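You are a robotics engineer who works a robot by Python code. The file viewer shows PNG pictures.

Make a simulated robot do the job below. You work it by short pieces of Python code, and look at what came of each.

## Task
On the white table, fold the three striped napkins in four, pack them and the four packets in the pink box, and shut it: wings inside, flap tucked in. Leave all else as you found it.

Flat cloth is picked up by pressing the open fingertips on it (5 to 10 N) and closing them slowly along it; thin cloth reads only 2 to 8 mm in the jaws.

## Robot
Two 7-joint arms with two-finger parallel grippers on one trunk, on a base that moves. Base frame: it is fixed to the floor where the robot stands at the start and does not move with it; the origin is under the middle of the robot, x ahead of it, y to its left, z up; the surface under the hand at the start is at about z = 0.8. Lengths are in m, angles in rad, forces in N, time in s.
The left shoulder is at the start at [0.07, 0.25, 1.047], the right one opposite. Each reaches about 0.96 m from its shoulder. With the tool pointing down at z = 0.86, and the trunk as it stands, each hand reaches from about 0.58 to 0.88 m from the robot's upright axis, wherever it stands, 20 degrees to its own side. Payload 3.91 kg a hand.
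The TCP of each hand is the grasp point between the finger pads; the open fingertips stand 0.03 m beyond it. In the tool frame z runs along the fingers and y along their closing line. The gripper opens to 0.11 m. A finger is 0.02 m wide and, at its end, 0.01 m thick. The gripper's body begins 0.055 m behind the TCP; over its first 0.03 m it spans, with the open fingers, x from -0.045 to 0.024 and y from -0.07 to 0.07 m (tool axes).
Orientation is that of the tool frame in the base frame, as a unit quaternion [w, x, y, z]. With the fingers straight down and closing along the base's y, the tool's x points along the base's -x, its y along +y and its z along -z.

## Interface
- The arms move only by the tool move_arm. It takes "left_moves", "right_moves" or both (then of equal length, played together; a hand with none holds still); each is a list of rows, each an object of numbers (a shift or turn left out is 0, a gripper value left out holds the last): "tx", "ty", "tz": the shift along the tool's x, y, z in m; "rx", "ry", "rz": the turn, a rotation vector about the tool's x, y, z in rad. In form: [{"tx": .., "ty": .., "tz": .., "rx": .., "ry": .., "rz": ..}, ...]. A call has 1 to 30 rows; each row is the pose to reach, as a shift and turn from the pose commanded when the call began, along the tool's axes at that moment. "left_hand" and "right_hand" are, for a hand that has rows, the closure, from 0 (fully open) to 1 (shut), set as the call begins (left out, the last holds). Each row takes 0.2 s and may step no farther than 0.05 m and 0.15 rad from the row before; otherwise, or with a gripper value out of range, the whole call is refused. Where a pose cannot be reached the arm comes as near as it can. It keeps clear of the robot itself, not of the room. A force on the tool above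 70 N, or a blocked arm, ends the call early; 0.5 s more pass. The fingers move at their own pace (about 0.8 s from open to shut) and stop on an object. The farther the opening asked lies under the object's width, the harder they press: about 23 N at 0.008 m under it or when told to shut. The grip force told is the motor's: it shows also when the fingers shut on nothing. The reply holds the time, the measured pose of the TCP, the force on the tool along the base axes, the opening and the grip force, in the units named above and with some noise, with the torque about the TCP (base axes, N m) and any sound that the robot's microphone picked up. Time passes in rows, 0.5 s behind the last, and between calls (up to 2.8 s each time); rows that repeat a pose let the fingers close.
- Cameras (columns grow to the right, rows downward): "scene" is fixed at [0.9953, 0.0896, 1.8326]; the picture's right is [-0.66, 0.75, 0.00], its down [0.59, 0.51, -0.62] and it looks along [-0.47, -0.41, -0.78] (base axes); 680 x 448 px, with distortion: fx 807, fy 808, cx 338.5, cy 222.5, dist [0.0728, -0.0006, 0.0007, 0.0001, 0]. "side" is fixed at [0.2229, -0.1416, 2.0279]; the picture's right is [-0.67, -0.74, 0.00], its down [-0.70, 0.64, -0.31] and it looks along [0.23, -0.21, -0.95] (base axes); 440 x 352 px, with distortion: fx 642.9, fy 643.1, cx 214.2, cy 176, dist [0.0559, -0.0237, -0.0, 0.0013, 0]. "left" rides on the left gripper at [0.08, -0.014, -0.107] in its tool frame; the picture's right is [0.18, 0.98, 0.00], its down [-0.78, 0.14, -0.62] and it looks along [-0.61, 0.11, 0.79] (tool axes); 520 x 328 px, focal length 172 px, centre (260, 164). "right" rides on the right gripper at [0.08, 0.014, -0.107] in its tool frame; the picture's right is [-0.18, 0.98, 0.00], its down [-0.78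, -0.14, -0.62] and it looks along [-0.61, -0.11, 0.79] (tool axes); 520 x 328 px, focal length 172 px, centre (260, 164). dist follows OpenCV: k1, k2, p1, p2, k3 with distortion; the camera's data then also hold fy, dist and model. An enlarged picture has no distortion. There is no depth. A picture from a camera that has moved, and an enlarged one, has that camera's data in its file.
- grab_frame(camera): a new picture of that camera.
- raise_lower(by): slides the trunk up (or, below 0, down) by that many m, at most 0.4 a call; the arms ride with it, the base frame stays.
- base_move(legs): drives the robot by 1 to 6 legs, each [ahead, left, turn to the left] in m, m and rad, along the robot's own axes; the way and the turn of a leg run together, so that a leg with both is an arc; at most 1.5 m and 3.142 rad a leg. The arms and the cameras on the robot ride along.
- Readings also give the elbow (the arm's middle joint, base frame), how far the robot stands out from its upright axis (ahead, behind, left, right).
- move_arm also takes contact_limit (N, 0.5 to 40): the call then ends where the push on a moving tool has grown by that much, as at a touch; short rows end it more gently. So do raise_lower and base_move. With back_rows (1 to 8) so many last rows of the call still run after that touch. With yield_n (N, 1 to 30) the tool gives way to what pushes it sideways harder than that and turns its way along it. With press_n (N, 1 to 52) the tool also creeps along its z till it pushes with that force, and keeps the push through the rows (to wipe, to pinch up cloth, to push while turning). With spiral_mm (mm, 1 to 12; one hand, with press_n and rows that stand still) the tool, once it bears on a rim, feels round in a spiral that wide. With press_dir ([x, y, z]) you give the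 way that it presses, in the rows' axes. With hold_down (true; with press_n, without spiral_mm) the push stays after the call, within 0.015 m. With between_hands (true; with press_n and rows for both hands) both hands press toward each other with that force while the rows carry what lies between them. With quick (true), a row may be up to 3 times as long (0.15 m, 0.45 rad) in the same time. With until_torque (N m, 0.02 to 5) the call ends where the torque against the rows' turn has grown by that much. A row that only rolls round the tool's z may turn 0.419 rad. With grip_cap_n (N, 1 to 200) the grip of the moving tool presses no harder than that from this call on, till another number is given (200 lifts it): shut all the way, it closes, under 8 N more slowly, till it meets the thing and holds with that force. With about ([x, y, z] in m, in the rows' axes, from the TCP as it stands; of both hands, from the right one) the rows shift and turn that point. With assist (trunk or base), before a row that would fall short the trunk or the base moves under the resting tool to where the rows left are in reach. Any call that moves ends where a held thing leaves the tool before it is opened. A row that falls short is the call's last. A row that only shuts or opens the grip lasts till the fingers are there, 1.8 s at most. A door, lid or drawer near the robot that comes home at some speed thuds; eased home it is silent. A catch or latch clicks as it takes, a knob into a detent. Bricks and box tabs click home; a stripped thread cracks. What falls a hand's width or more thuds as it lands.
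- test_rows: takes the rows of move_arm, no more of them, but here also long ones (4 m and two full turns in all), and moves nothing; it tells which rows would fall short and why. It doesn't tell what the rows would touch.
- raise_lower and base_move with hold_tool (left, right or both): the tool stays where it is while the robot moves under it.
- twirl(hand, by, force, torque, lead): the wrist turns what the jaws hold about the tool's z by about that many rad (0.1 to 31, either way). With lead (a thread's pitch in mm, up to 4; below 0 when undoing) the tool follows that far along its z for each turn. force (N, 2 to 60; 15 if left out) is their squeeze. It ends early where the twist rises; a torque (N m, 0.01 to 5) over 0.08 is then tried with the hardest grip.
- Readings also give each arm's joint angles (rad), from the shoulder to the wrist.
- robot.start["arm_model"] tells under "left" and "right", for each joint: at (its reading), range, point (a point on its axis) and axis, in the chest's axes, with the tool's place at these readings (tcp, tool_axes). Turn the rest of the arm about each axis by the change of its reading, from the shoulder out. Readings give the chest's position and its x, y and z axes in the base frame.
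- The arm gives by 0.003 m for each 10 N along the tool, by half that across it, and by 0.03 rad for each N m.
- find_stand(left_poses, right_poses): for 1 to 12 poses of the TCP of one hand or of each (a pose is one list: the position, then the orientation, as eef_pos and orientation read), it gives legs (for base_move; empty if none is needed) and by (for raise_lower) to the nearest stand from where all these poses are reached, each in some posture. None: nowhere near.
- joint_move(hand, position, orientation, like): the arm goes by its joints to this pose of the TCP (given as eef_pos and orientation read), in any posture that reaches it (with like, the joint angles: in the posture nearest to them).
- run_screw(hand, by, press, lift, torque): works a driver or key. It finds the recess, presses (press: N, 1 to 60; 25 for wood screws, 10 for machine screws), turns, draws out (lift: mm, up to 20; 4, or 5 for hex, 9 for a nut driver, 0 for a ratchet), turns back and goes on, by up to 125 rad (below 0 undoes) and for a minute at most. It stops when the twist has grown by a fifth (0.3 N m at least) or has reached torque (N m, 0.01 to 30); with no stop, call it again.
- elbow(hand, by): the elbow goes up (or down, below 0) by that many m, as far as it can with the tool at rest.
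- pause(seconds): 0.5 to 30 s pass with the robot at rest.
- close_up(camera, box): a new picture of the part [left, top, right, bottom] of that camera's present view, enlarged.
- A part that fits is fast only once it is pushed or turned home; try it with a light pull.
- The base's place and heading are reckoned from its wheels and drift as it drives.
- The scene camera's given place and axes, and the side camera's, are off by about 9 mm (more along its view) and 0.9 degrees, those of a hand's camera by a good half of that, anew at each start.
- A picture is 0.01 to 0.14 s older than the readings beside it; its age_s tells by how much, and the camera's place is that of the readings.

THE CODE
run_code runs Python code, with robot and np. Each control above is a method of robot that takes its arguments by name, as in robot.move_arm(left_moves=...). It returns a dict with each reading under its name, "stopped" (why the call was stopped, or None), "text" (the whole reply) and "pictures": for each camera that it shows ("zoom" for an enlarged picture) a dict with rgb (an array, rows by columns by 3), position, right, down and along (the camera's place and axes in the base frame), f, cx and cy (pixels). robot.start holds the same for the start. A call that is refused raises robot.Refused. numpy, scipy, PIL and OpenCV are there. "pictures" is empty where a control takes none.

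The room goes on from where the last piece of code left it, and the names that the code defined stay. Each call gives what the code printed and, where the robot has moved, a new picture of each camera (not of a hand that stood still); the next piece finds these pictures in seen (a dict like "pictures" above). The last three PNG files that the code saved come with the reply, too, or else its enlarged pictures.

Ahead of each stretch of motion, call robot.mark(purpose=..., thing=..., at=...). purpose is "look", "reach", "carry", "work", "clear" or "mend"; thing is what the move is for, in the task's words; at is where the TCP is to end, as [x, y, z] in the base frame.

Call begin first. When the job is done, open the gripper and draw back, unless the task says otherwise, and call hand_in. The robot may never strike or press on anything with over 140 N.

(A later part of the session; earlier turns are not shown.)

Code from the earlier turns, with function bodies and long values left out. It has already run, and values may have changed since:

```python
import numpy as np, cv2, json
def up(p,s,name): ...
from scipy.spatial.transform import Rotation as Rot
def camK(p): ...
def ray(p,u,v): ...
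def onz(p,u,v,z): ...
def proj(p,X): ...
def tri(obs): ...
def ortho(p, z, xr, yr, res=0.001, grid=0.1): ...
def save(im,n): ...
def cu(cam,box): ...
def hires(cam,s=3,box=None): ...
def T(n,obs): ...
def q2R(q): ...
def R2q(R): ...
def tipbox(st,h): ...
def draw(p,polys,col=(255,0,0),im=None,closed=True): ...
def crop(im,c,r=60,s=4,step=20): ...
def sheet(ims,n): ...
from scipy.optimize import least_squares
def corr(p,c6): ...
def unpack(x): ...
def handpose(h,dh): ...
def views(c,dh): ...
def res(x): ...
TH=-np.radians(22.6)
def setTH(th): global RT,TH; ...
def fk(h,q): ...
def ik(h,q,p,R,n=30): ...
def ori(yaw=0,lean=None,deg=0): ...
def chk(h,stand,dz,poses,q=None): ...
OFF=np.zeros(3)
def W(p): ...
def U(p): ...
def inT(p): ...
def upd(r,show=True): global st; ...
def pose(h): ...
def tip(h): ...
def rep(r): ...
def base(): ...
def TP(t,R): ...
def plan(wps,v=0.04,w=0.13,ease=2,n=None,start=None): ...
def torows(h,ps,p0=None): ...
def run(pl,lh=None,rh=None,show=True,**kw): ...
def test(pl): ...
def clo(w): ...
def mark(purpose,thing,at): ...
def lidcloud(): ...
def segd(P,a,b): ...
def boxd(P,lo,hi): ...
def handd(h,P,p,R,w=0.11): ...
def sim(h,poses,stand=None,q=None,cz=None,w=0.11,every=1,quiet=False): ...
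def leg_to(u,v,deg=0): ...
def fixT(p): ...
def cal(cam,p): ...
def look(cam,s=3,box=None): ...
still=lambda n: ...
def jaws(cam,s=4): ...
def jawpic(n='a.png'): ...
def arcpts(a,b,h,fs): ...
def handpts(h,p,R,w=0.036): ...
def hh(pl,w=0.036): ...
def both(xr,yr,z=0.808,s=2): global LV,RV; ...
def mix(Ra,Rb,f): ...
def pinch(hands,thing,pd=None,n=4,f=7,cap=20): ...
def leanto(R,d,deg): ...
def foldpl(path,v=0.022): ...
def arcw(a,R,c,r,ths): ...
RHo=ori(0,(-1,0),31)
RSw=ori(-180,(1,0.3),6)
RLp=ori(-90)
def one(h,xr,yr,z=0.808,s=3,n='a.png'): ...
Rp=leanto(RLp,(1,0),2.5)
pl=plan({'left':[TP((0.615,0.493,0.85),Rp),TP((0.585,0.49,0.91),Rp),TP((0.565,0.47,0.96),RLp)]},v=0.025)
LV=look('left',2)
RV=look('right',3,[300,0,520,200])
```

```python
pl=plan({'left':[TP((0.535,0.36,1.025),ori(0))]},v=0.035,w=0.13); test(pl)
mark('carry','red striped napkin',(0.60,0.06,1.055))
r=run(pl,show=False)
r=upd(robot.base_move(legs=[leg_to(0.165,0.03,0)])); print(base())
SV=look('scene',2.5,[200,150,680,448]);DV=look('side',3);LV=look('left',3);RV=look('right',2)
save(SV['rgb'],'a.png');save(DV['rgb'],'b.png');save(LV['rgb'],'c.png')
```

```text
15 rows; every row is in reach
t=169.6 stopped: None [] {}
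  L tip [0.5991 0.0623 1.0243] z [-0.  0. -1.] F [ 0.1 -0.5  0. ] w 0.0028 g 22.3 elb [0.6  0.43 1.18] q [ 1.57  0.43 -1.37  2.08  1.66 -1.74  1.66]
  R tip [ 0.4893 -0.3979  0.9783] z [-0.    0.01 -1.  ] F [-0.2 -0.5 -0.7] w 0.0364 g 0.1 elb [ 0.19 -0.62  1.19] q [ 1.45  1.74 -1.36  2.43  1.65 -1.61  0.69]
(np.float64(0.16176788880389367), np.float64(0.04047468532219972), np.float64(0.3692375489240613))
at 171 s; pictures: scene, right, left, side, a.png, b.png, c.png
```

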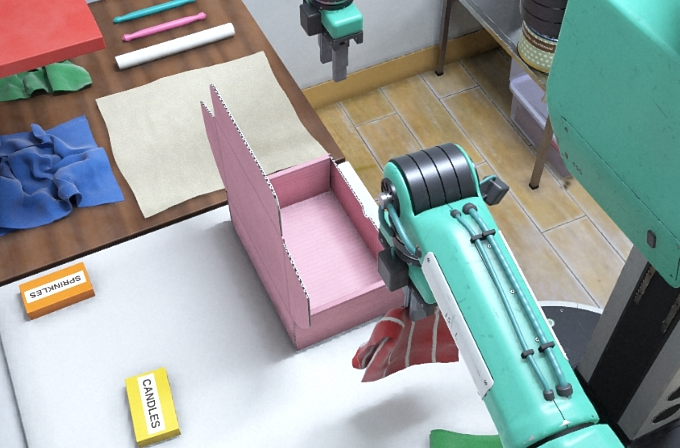

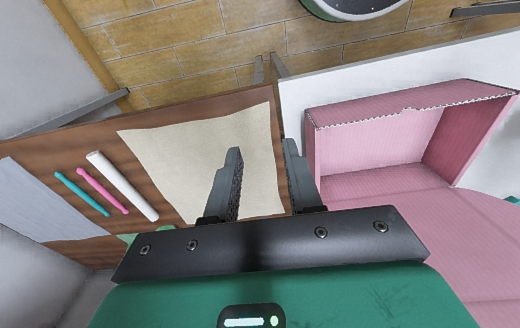

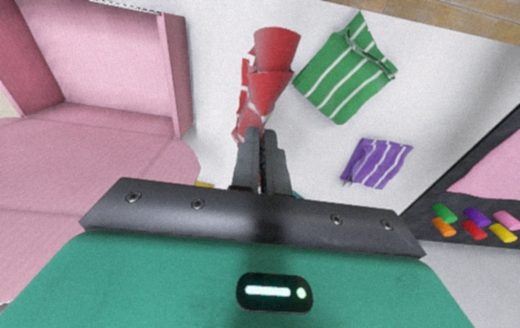

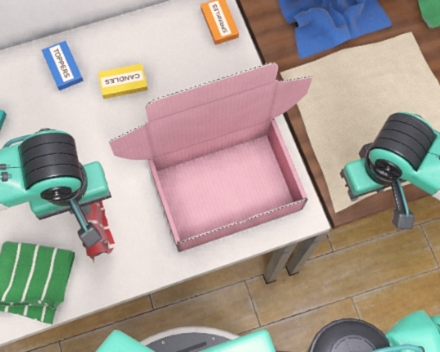

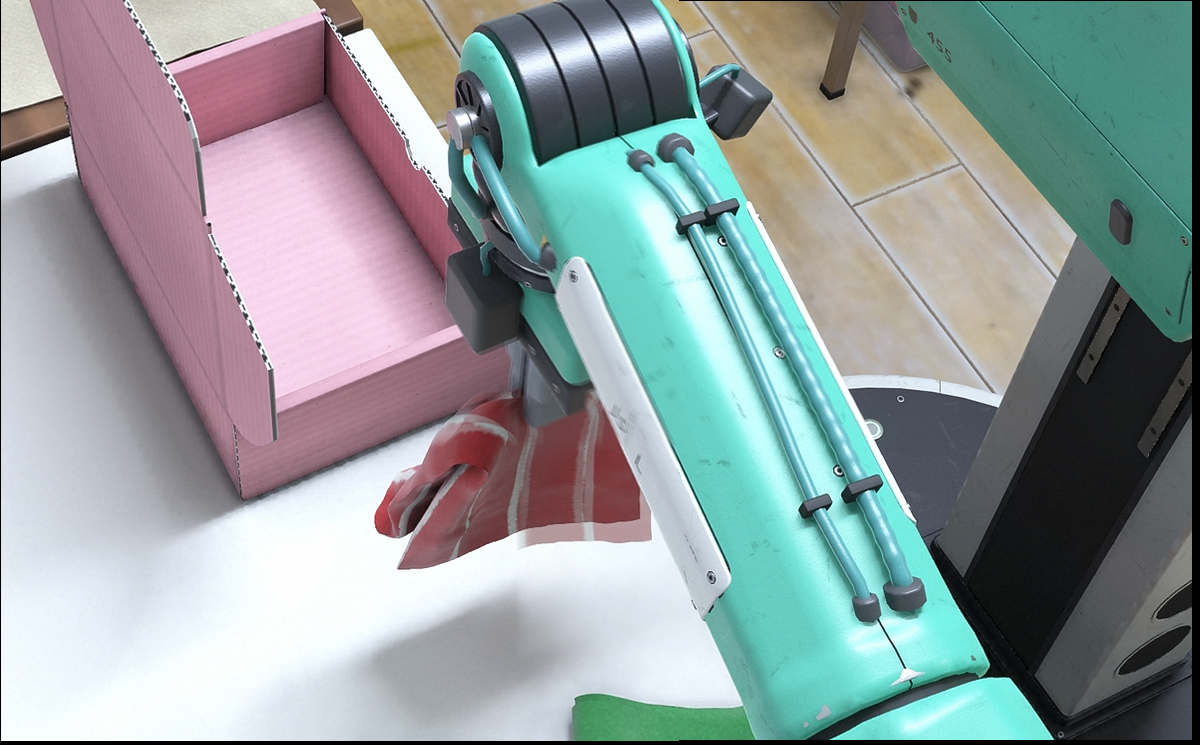

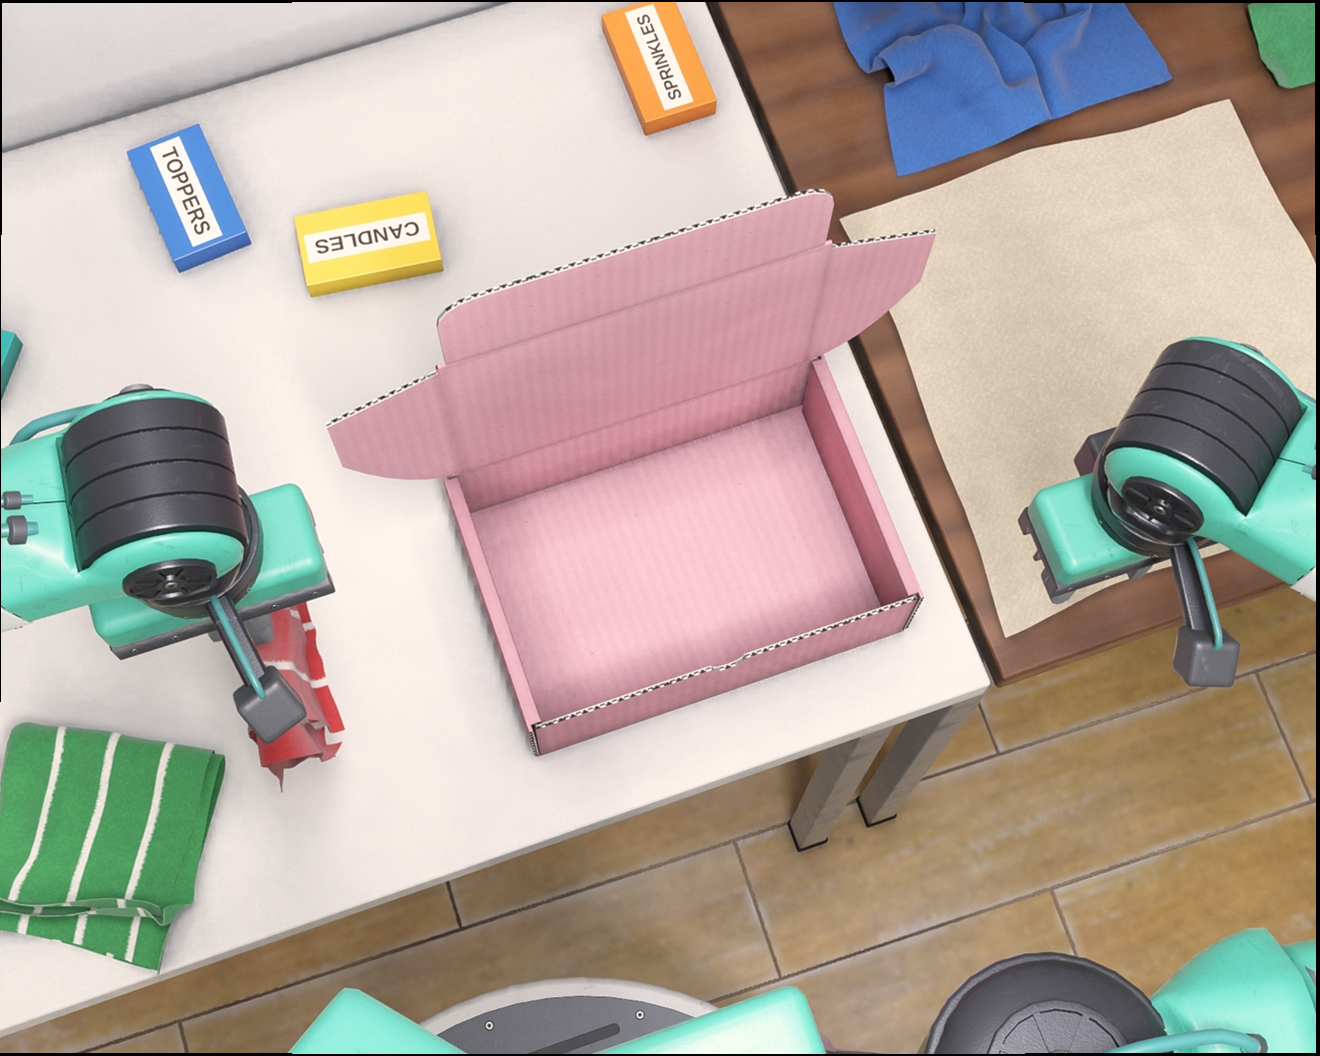

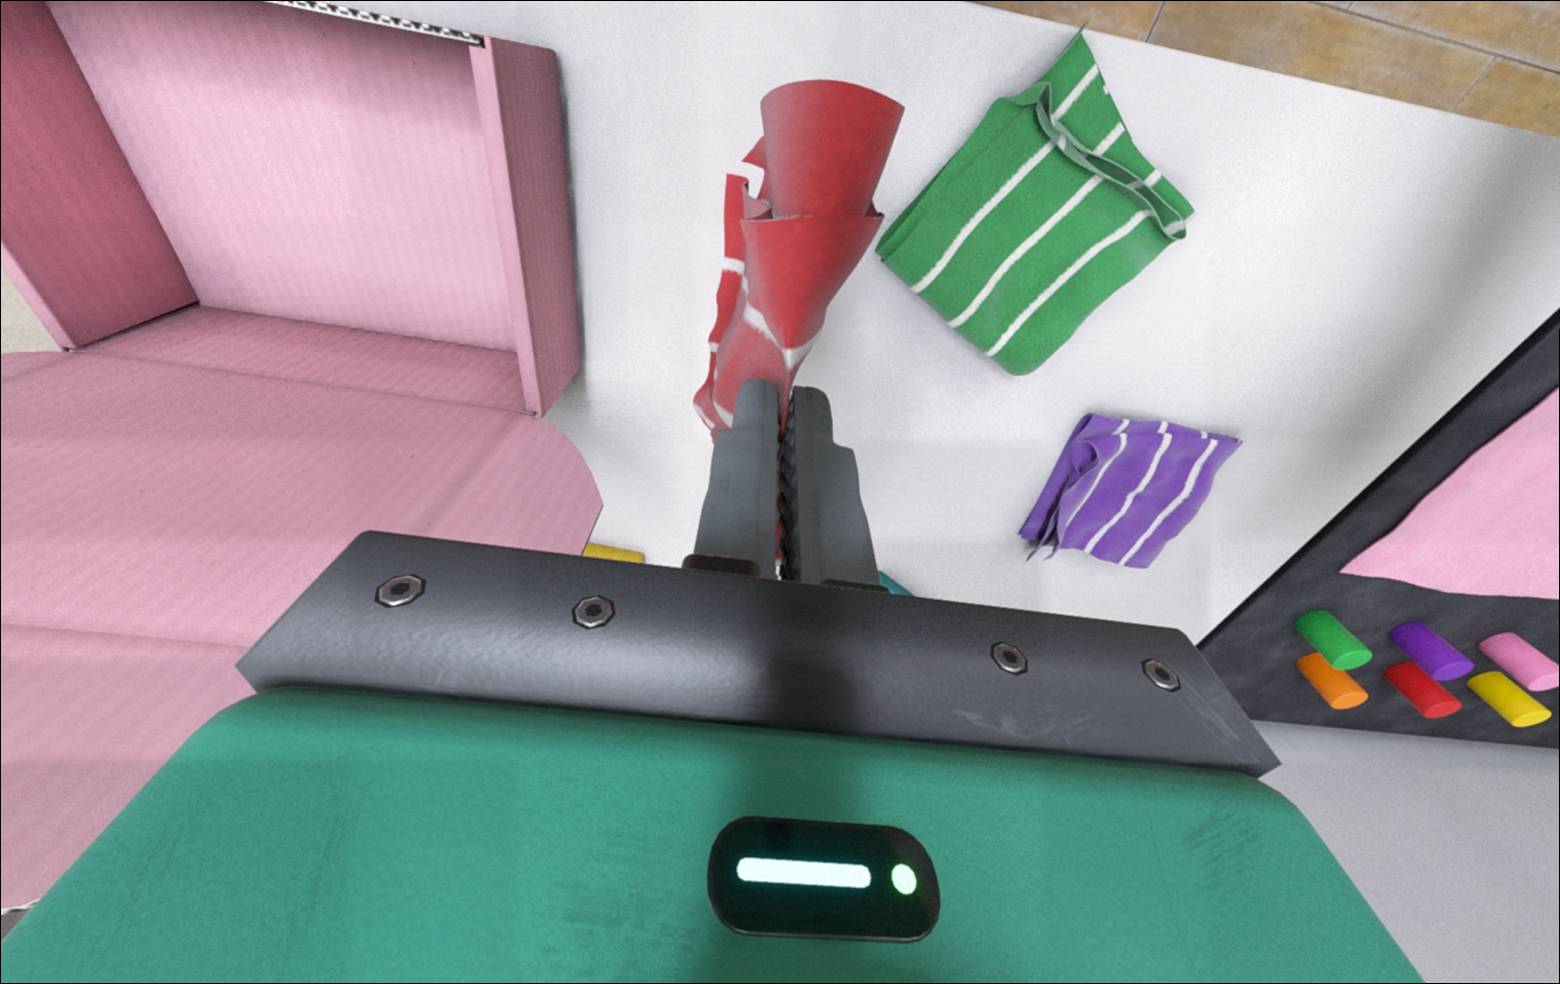

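```python
def reg(obs,apply=True):
    global OFF
    def f(x):
        Rz=Rot.from_euler('z',x[2]).as_matrix(); c=np.array([0.6,-0.2,0])
        return np.concatenate([proj(p,Rz.T@(np.array(X)-c-[x[0],x[1],0])+c)[0]-(u,v) for p,X,u,v in obs])
    s=least_squares(f,np.zeros(3)); x=s.x; print('shift',x[:2],'deg',np.degrees(x[2]),'res',s.fun.round(1))
    if apply:
        Rz=Rot.from_euler('z',x[2]).as_matrix(); c=np.array([0.6,-0.2,0])
        OFF=Rz@(OFF-c)+c+[x[0],x[1],0]; setTH(TH-x[2])
BX={'FLt':(0.5184,-0.079,0.8808),'FLb':(0.5187,-0.0787,0.803),'BLt':(0.6917,-0.0787,0.881),'BRt':(0.6917,-0.335,0.881),'FRt':(0.5181,-0.3351,0.8808),'FRb':(0.5182,-0.3345,0.803)}
oL=[(LV,BX['FLt'],491,35),(LV,BX['FLb'],554,50),(LV,BX['BLt'],540,416),(LV,BX['BRt'],62,352)]
reg(oL,False)
save(sheet([crop(LV['rgb'],(u,v),40,4) for p,X,u,v in oL]+[crop(RV['rgb'],proj(RV,BX[k])[0],40,4) for k in('FRt','FRb','FLt','FLb')],4),'a.png')
```

```text
shift [-0.0156 -0.0143] deg -1.1812332025845722 res [-3.1  1.7  1.7  0.   1.1 -1.4  1.5 -2.7]
at 171 s; pictures: a.png
```

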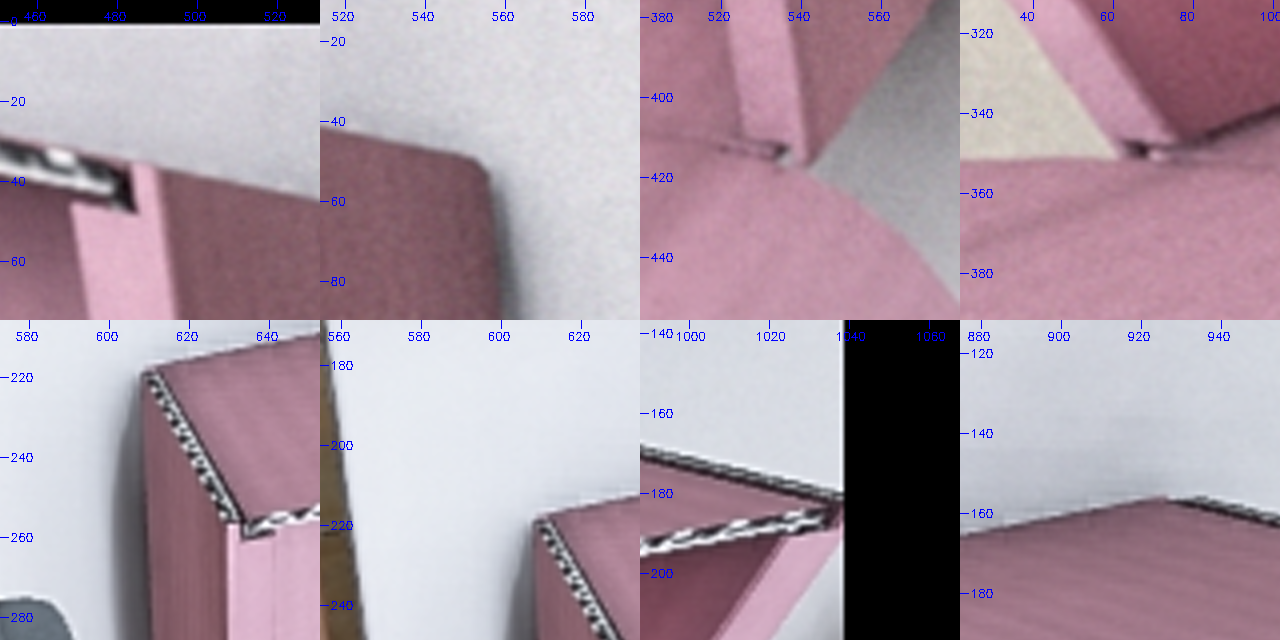

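```python
oR=[(RV,BX['FRt'],630,256),(RV,BX['FRb'],608,219),(RV,BX['FLb'],930,156)]
reg(oR,False); reg(oL,True); OBST=lidcloud(); print(base(),tip('left'))
R0=ori(0)
# napkin's hanging outline relative to the hand
LV=look('left',2);SV=look('scene',2,[200,150,680,448]);DV=look('side',3,[30,150,180,300])
t=tip('left')
def grid_plane(p,v,ur,zr,res=0.0005):
    us=np.arange(ur[0],ur[1],res); zs=np.arange(zr[1],zr[0],-res); Uu,Zz=np.meshgrid(us,zs)
    uv=proj(p,np.stack([Uu.ravel(),np.full(Uu.size,v),Zz.ravel()],1)).astype(np.float32)
    im=np.ascontiguousarray(cv2.remap(p['rgb'],uv[:,0].reshape(Uu.shape),uv[:,1].reshape(Uu.shape),cv2.INTER_CUBIC))
    for u in np.arange(np.ceil(ur[0]/.05)*.05,ur[1],.05): c=int((u-ur[0])/res); cv2.line(im,(c,0),(c,im.shape[0]),(255,255,0),1); cv2.putText(im,'%.2f'%u,(c+2,12),0,0.45,(255,0,0),1)
    for z in np.arange(np.ceil(zr[0]/.05)*.05,zr[1],.05): r_=int((zr[1]-z)/res); cv2.line(im,(0,r_),(im.shape[1],r_),(255,255,0),1); cv2.putText(im,'%.2f'%z,(2,r_-2),0,0.45,(255,0,0),1)
    return im
save(np.hstack([grid_plane(p,t[1]-0.005,(0.46,0.72),(0.86,1.06)) for p in(SV,DV)]),'a.png')
save(np.hstack([ortho(p,0.91,(0.46,0.72),(-0.05,0.15),0.0005,0.05) for p in(LV,DV)]),'b.png')
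```

```text
shift [-0.0073 -0.0134] deg -1.295319512206187 res [ 0.6  0.9  0.8 -1.1 -1.4 -0.7]
shift [-0.0156 -0.0143] deg -1.1812332025845722 res [-3.1  1.7  1.7  0.   1.1 -1.4  1.5 -2.7]
(np.float64(0.15125077994026942), np.float64(0.035161083558257374), np.float64(-0.8119956536605096)) [0.5889 0.048  1.0243]
at 171 s; pictures: a.png, b.png
```

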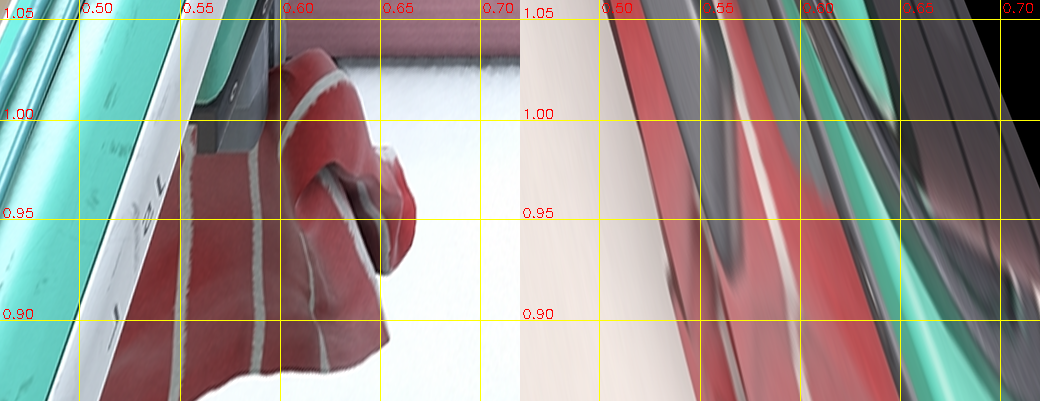

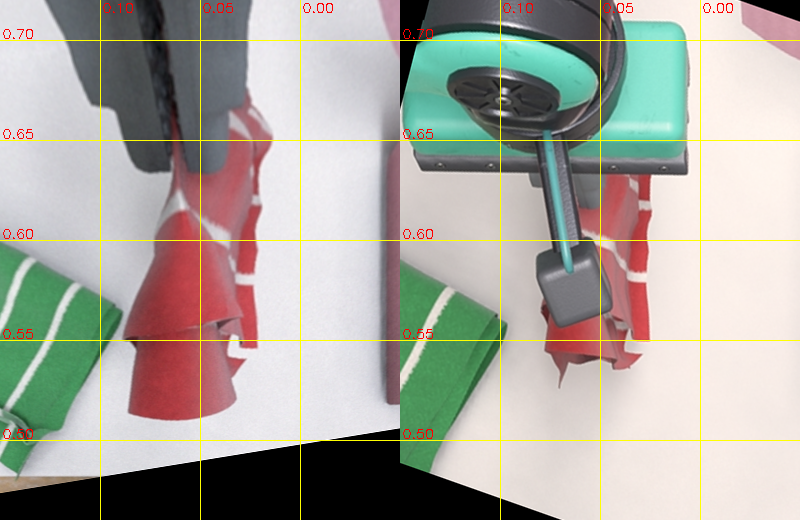

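```python
Rb_=ori(0,(-1,0),4)
def laypath(u,zf,dv=0):
    return [TP((u-0.003,-0.10,1.035),Rb_),TP((u,-0.225+dv,1.02),Rb_),TP((u,-0.268+dv,0.965+zf),Rb_),TP((u,-0.252+dv,0.926+zf),Rb_),TP((u,-0.215+dv,0.904+zf),Rb_),TP((u,-0.18+dv,0.882+zf),Rb_),TP((u,-0.152+dv,0.858+zf),leanto(Rb_,(0,1),5))]
wl=laypath(0.607,0)
pr=pose('right'); pe=TP((0.46,-0.49,0.99),ori(0))
pl=plan({'left':wl,'right':[pe]*len(wl)},v=0.026)
print(hh(pl,0.036).min()); test(pl); sim('left',pl['left'],every=3,w=0.01)
```

```text
0.114
22 rows; every row is in reach
l [0.59  0.04  1.026] err 0.000 arm 0.166 hand 0.096 [ 1.58  0.37 -1.39  2.03  1.66 -1.74  1.67] elb [0.61 0.4  1.18]
l [ 0.598 -0.028  1.033] err 0.000 arm 0.137 hand 0.063 [ 1.6   0.2  -1.4   1.89  1.63 -1.74  1.71] elb [0.62 0.34 1.19]
l [ 0.604 -0.105  1.035] err 0.000 arm 0.124 hand 0.049 [ 1.63  0.01 -1.43  1.71  1.58 -1.72  1.72] elb [0.63 0.26 1.2 ]
l [ 0.606 -0.182  1.029] err 0.000 arm 0.109 hand 0.045 [ 1.63 -0.18 -1.45  1.49  1.56 -1.7   1.68] elb [0.62 0.18 1.2 ]
l [ 0.607 -0.251  1.   ] err 0.000 arm 0.091 hand 0.043 [ 1.61 -0.36 -1.5   1.26  1.52 -1.65  1.62] elb [0.59 0.12 1.19]
l [ 0.607 -0.255  0.93 ] err 0.000 arm 0.059 hand 0.042 [ 1.52 -0.36 -1.6   1.25  1.47 -1.55  1.63] elb [0.59 0.12 1.16]
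l [ 0.607 -0.19   0.889] err 0.000 arm 0.046 hand 0.043 [ 1.48 -0.2  -1.66  1.46  1.42 -1.5   1.69] elb [0.61 0.18 1.14]
l [ 0.607 -0.152  0.858] err 0.000 arm 0.048 hand 0.042 [ 1.43 -0.06 -1.69  1.62  1.34 -1.39  1.72] elb [0.62 0.23 1.12]
at 171 s; pictures: scene, side
```

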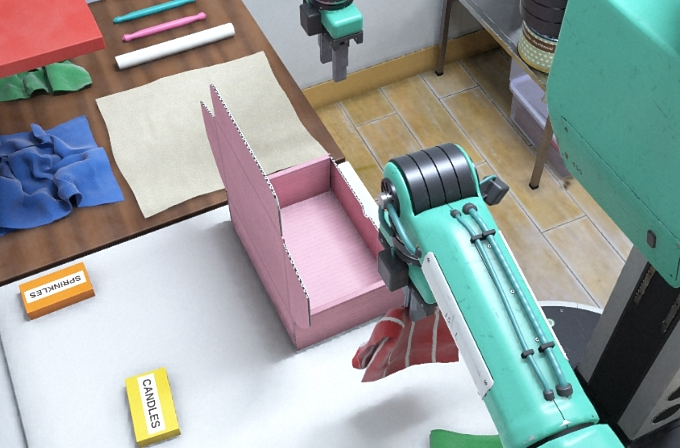

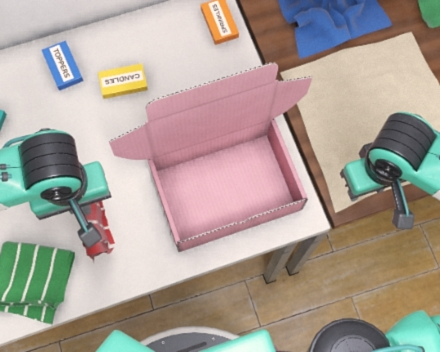

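```python
pl=plan({'left':wl},v=0.026)
print(hh({'left':pl['left'],'right':[pose('right')]*len(pl['left'])},0.036).min()); test(pl)
mark('carry','red striped napkin',pl['left'][-1][0])
r=run(pl)
def boxviews(z=0.815,hand='left'):
    global LV,SV,DV,RV
    LV=look(hand,2);SV=look('scene',3,[190,60,450,380]);DV=look('side',4,[90,50,340,280])
    xr,yr=(0.49,0.72),(-0.36,-0.05)
    save(np.hstack([ortho(p,z,xr,yr,0.0005,0.05) for p in(LV,DV)]),'a.png')
    a=SV['rgb'];b=DV['rgb'];hgt=min(a.shape[0],b.shape[0]); save(np.hstack([a[-hgt:],b[:hgt]]),'b.png')
boxviews()
```

```text
0.035
22 rows; every row is in reach
t=176.4 stopped: None [] {"left joints allow a turn about the tool's z of": [4.712, -1.571]}
  L tip [ 0.6063 -0.1505  0.8587] z [ 0.07 -0.09 -0.99] F [0.1 0.4 0.3] w 0.0028 g 22.7 elb [0.62 0.24 1.11] q [ 1.4  -0.03 -1.66  1.66  1.31 -1.42  1.72]
  R tip [ 0.4688 -0.4081  0.9792] z [-0.  0. -1.] F [ 0.1  0.1 -0.5] w 0.0364 g 0.0 elb [ 0.16 -0.62  1.19] q [ 1.44  1.74 -1.37  2.43  1.65 -1.61  0.69]
at 176 s; pictures: scene, left, side, a.png, b.png
```

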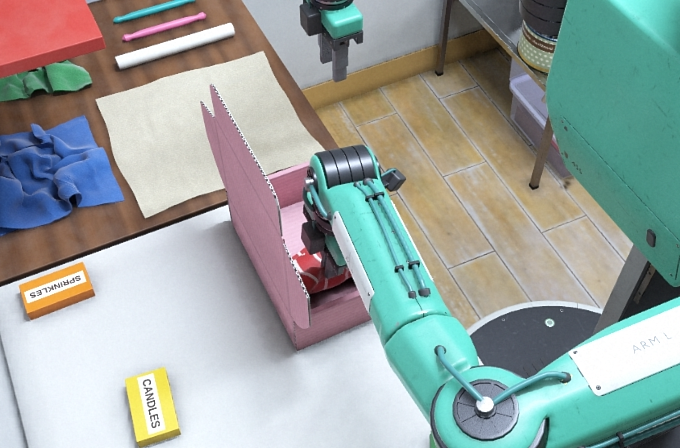

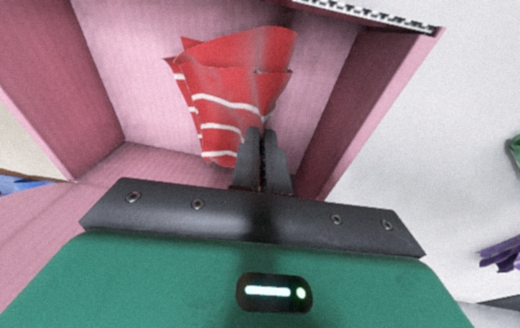

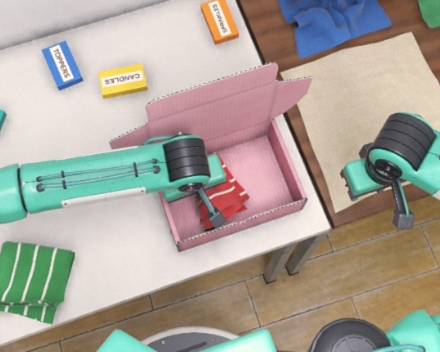

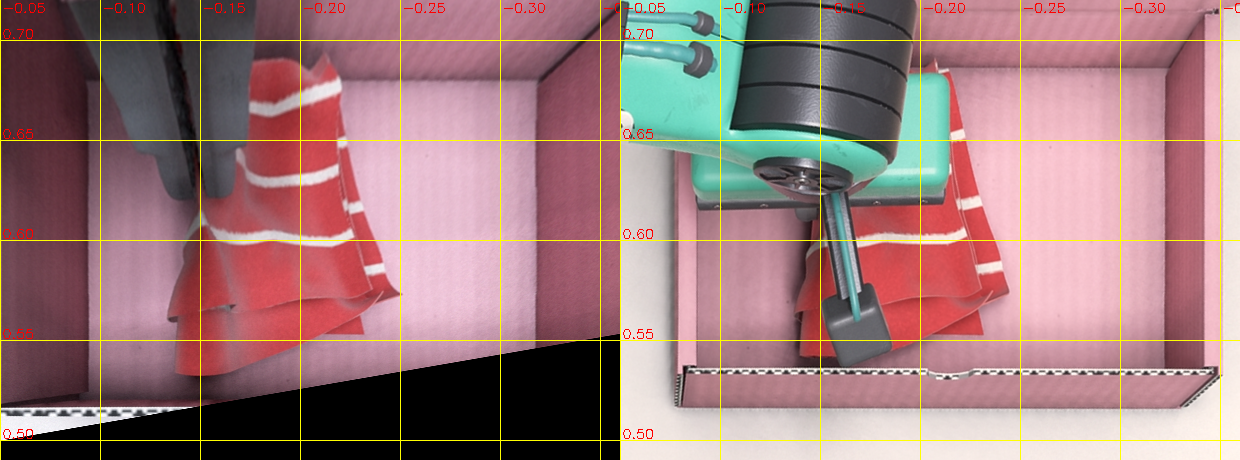

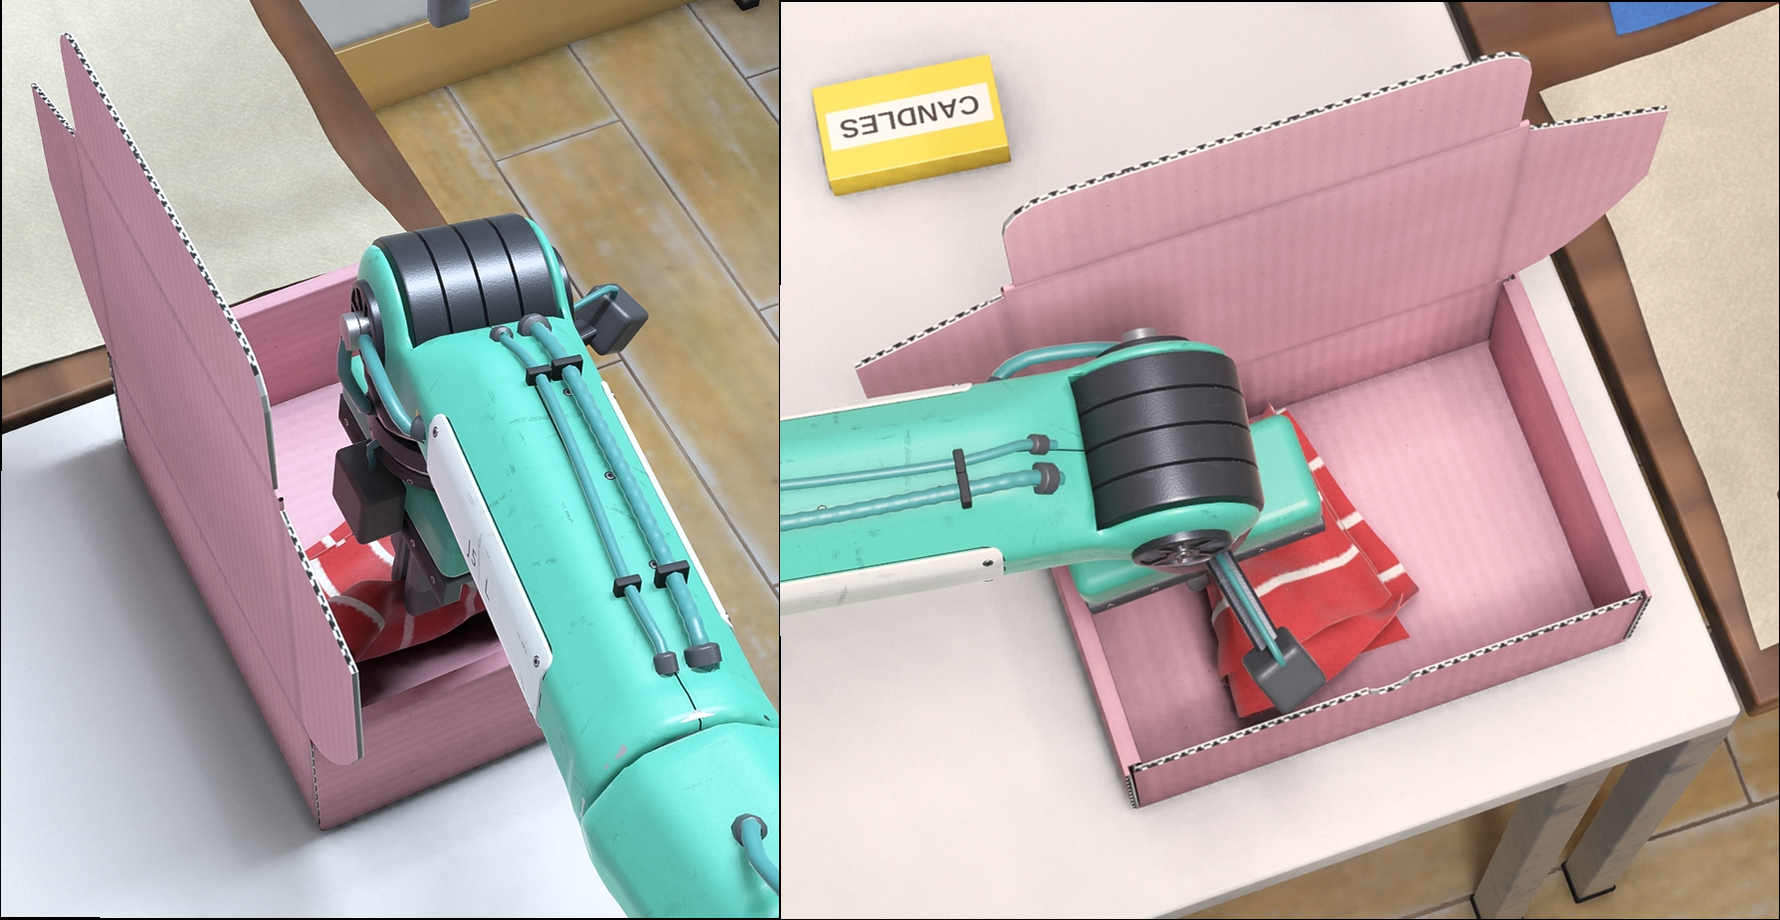

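```python
Re=leanto(Rb_,(0,1),6)
r=run(plan({'left':[TP((0.609,-0.135,0.828),Re)]},v=0.018,ease=1),show=False)
mark('clear','red striped napkin',(0.60,-0.13,0.96))
r=upd(robot.move_arm(left_moves=still(1),left_hand=clo(0.028),grip_cap_n=200),False)
r=run(plan({'left':[TP((0.608,-0.13,0.88),Re),TP((0.595,-0.11,0.94),Rb_)]},v=0.035,ease=1))
boxviews()
save(np.hstack([ortho(p,0.815,(0.44,0.72),(0.05,0.33),0.0005,0.05) for p in(look('left',3),look('side',4,[0,220,100,340]))]),'c.png')
```

```text
t=179.5 stopped: None [] {"left joints allow a turn about the tool's z of": [4.712, -1.396]}
  L tip [ 0.5937 -0.1101  0.9406] z [ 0.07 -0.   -1.  ] F [0.2 0.3 0. ] w 0.028 g 0.0 elb [0.63 0.26 1.16] q [ 1.54  0.02 -1.58  1.78  1.46 -1.58  1.77]
  R tip [ 0.4688 -0.4081  0.9792] z [-0.  0. -1.] F [-0.3 -0.1 -0.6] w 0.0364 g 0.2 elb [ 0.16 -0.62  1.19] q [ 1.44  1.74 -1.37  2.43  1.65 -1.61  0.69]
at 179 s; pictures: scene, left, side, a.png, b.png, c.png
```

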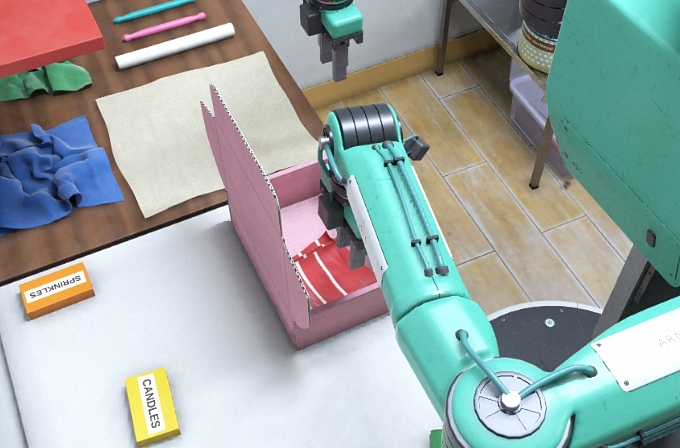

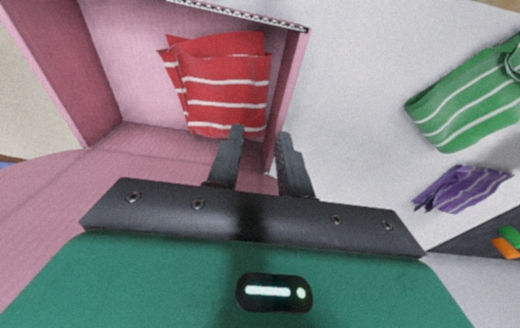

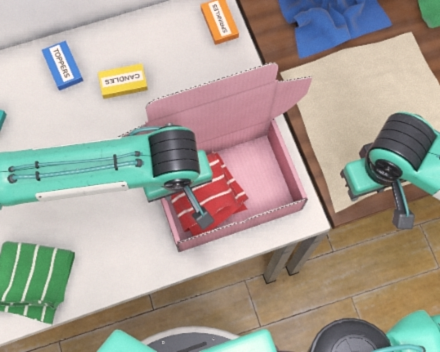

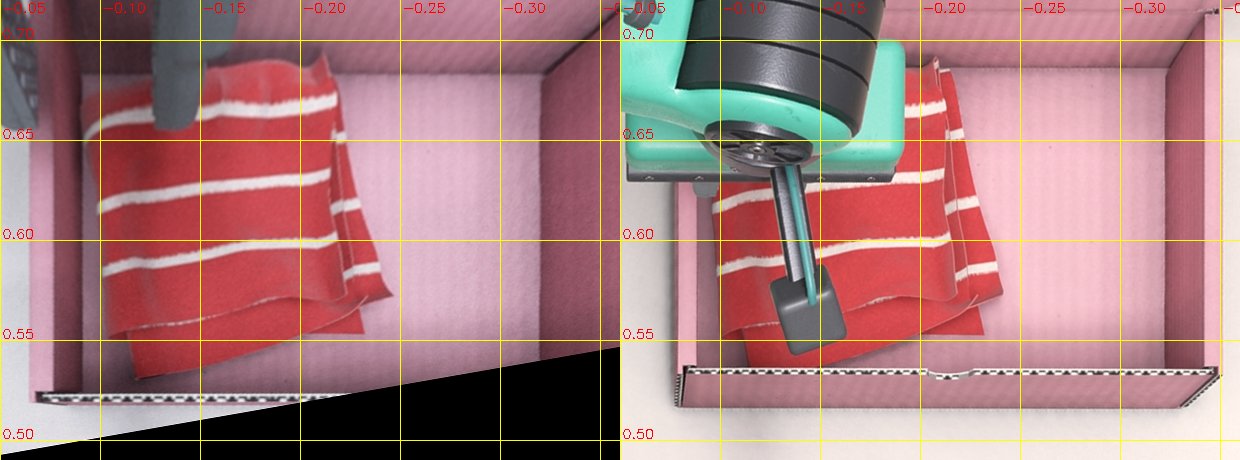

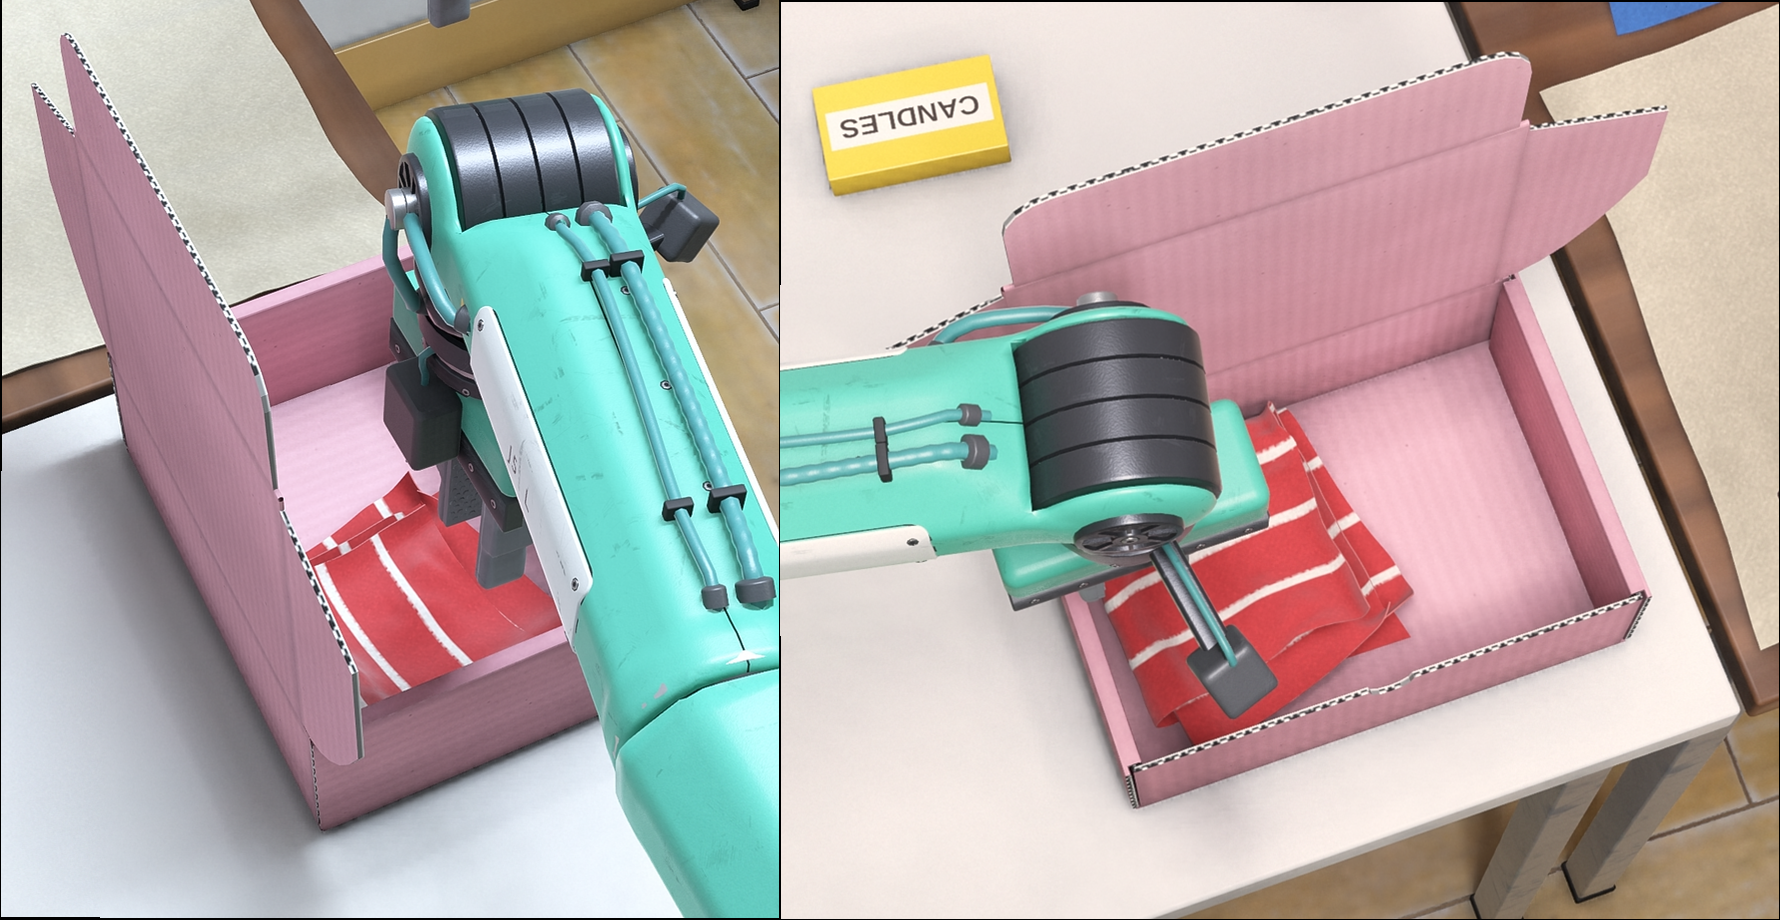

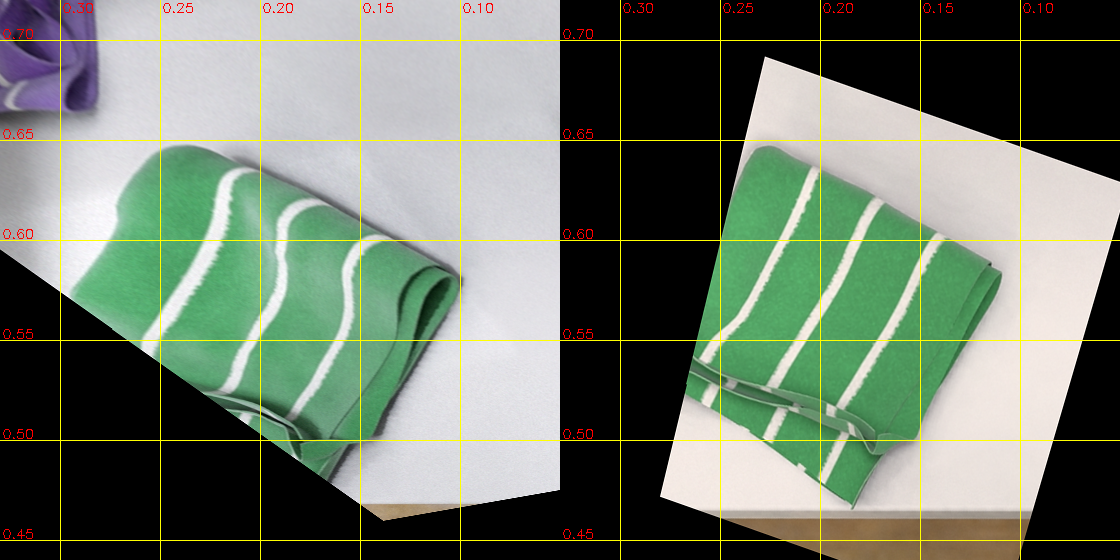

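```python
Rg=ori(-117)
pl=plan({'left':[TP((0.585,0.02,0.95),ori(-45)),TP((0.603,0.182,0.875),Rg)]},w=0.145,v=0.045); test(pl); sim('left',pl['left'],every=4,w=.04)
mark('reach','green striped napkin',pl['left'][-1][0])
r=run(pl,lh=clo(0.04))
LV=one('left',(0.44,0.72),(0.06,0.34),z=0.815)
```

```text
17 rows; every row is in reach
l [ 0.593 -0.102  0.942] err 0.000 arm 0.074 hand 0.056 [ 1.54  0.02 -1.58  1.77  1.47 -1.58  1.72] elb [0.63 0.27 1.16]
l [ 0.586 -0.017  0.95 ] err 0.000 arm 0.098 hand 0.057 [ 1.55  0.24 -1.57  1.96  1.53 -1.58  1.19] elb [0.62 0.35 1.17]
l [0.586 0.063 0.945] err 0.000 arm 0.146 hand 0.083 [ 1.54  0.45 -1.58  2.1   1.54 -1.57  0.57] elb [0.6  0.43 1.17]
l [0.593 0.135 0.913] err 0.000 arm 0.170 hand 0.130 [ 1.5   0.65 -1.63  2.17  1.47 -1.52 -0.09] elb [0.56 0.5  1.15]
l [0.603 0.182 0.875] err 0.000 arm 0.188 hand 0.154 [ 1.46  0.77 -1.69  2.17  1.4  -1.45 -0.61] elb [0.53 0.54 1.14]
t=183.2 stopped: None [] {"left joints allow a turn about the tool's z of": [2.269, -3.665]}
  L tip [0.6038 0.1826 0.8736] z [-0. -0. -1.] F [-0.2  0.3  0.7] w 0.0396 g 0.1 elb [0.52 0.54 1.14] q [ 1.46  0.79 -1.69  2.17  1.4  -1.45 -0.63]
  R tip [ 0.469  -0.408   0.9791] z [-0.  0. -1.] F [-0.1  0.1 -0.6] w 0.0364 g 0.0 elb [ 0.16 -0.62  1.19] q [ 1.44  1.75 -1.37  2.43  1.65 -1.6   0.68]
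at 183 s; pictures: scene, left, side, a.png
```

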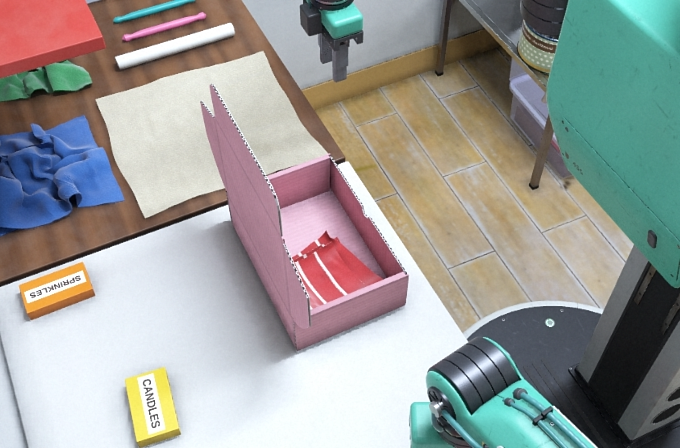

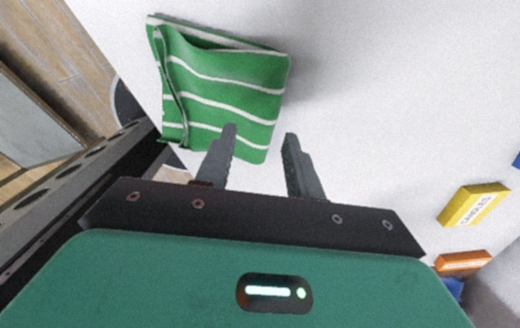

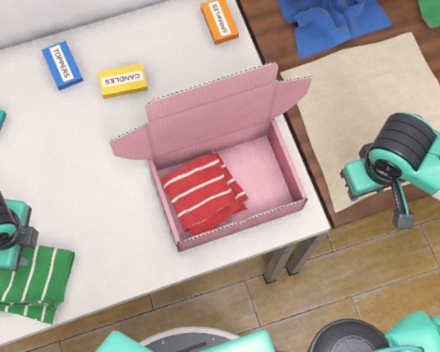

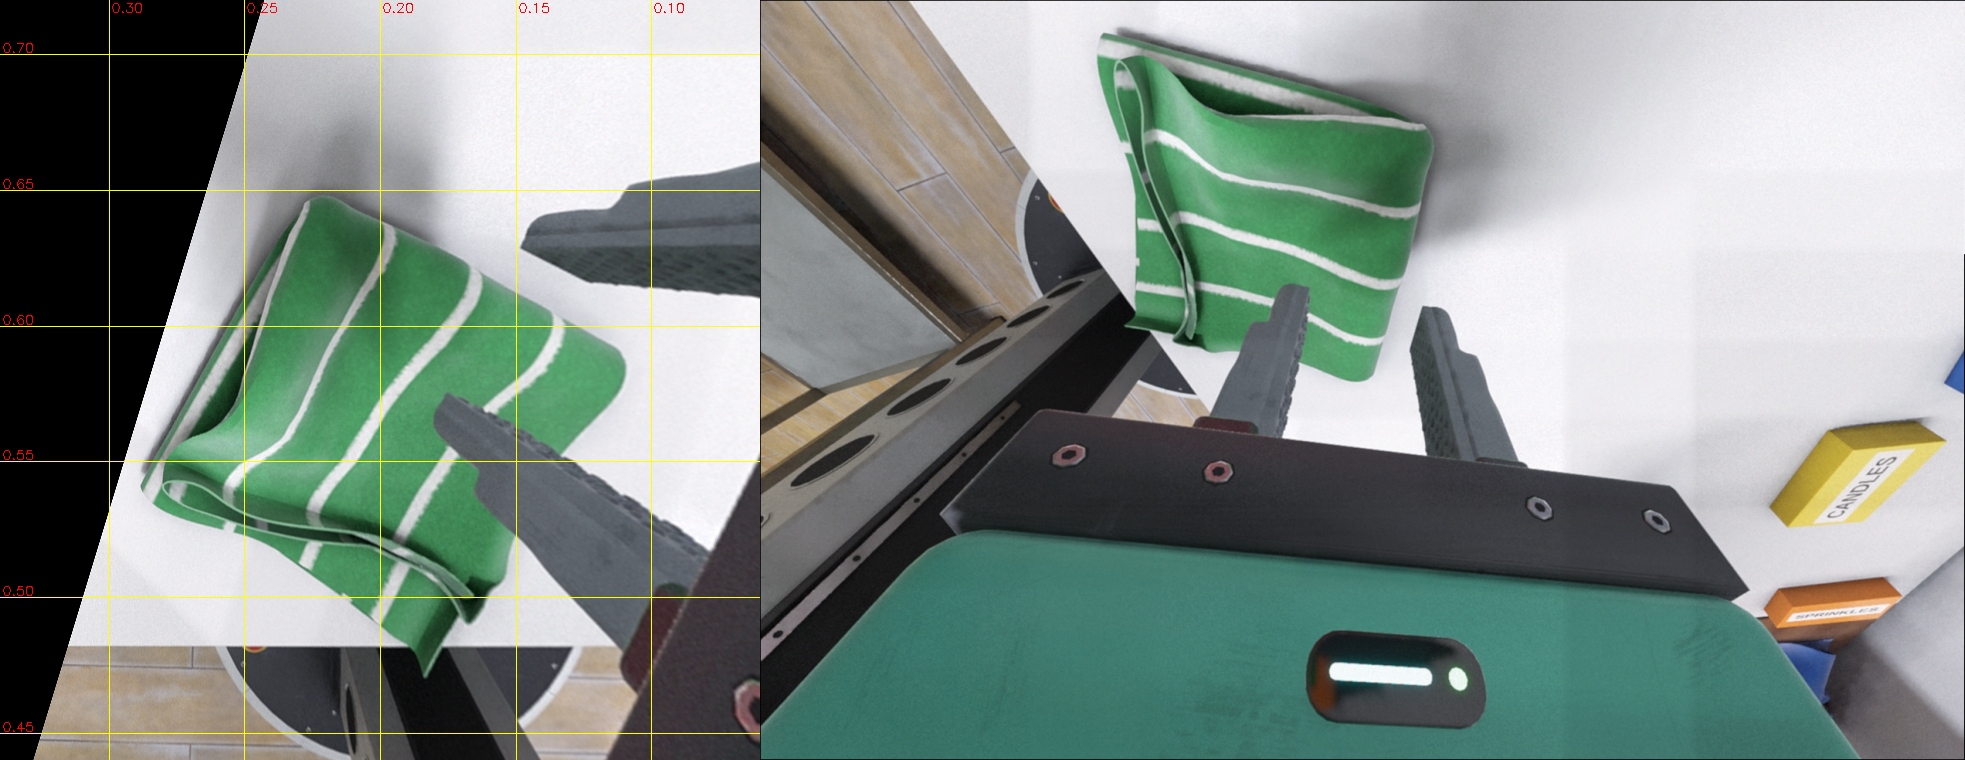

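```python
import inspect
print(tip('left'), tip('right'), base())
```

```text
[0.6038 0.1826 0.8736] [ 0.469  -0.408   0.9791] (np.float64(0.15114122542276326), np.float64(0.03544036443424782), np.float64(-0.8119956536605096))
at 183 s; pictures: none, as the robot has not moved
```

```python
p=one('left',(0.48,0.85),(0.02,0.48),z=0.81,s=3)
a=robot.grab_frame(camera='scene')['pictures']['scene']['rgb'];b=robot.grab_frame(camera='side')['pictures']['side']['rgb']
a=cv2.resize(a,None,fx=1.5,fy=1.5,interpolation=cv2.INTER_CUBIC);b=cv2.resize(b,None,fx=a.shape[0]/b.shape[0],fy=a.shape[0]/b.shape[0],interpolation=cv2.INTER_CUBIC)
save(np.hstack([a,b[:a.shape[0]]]),'b.png')
```

```text
at 183 s; pictures: a.png, b.png
```

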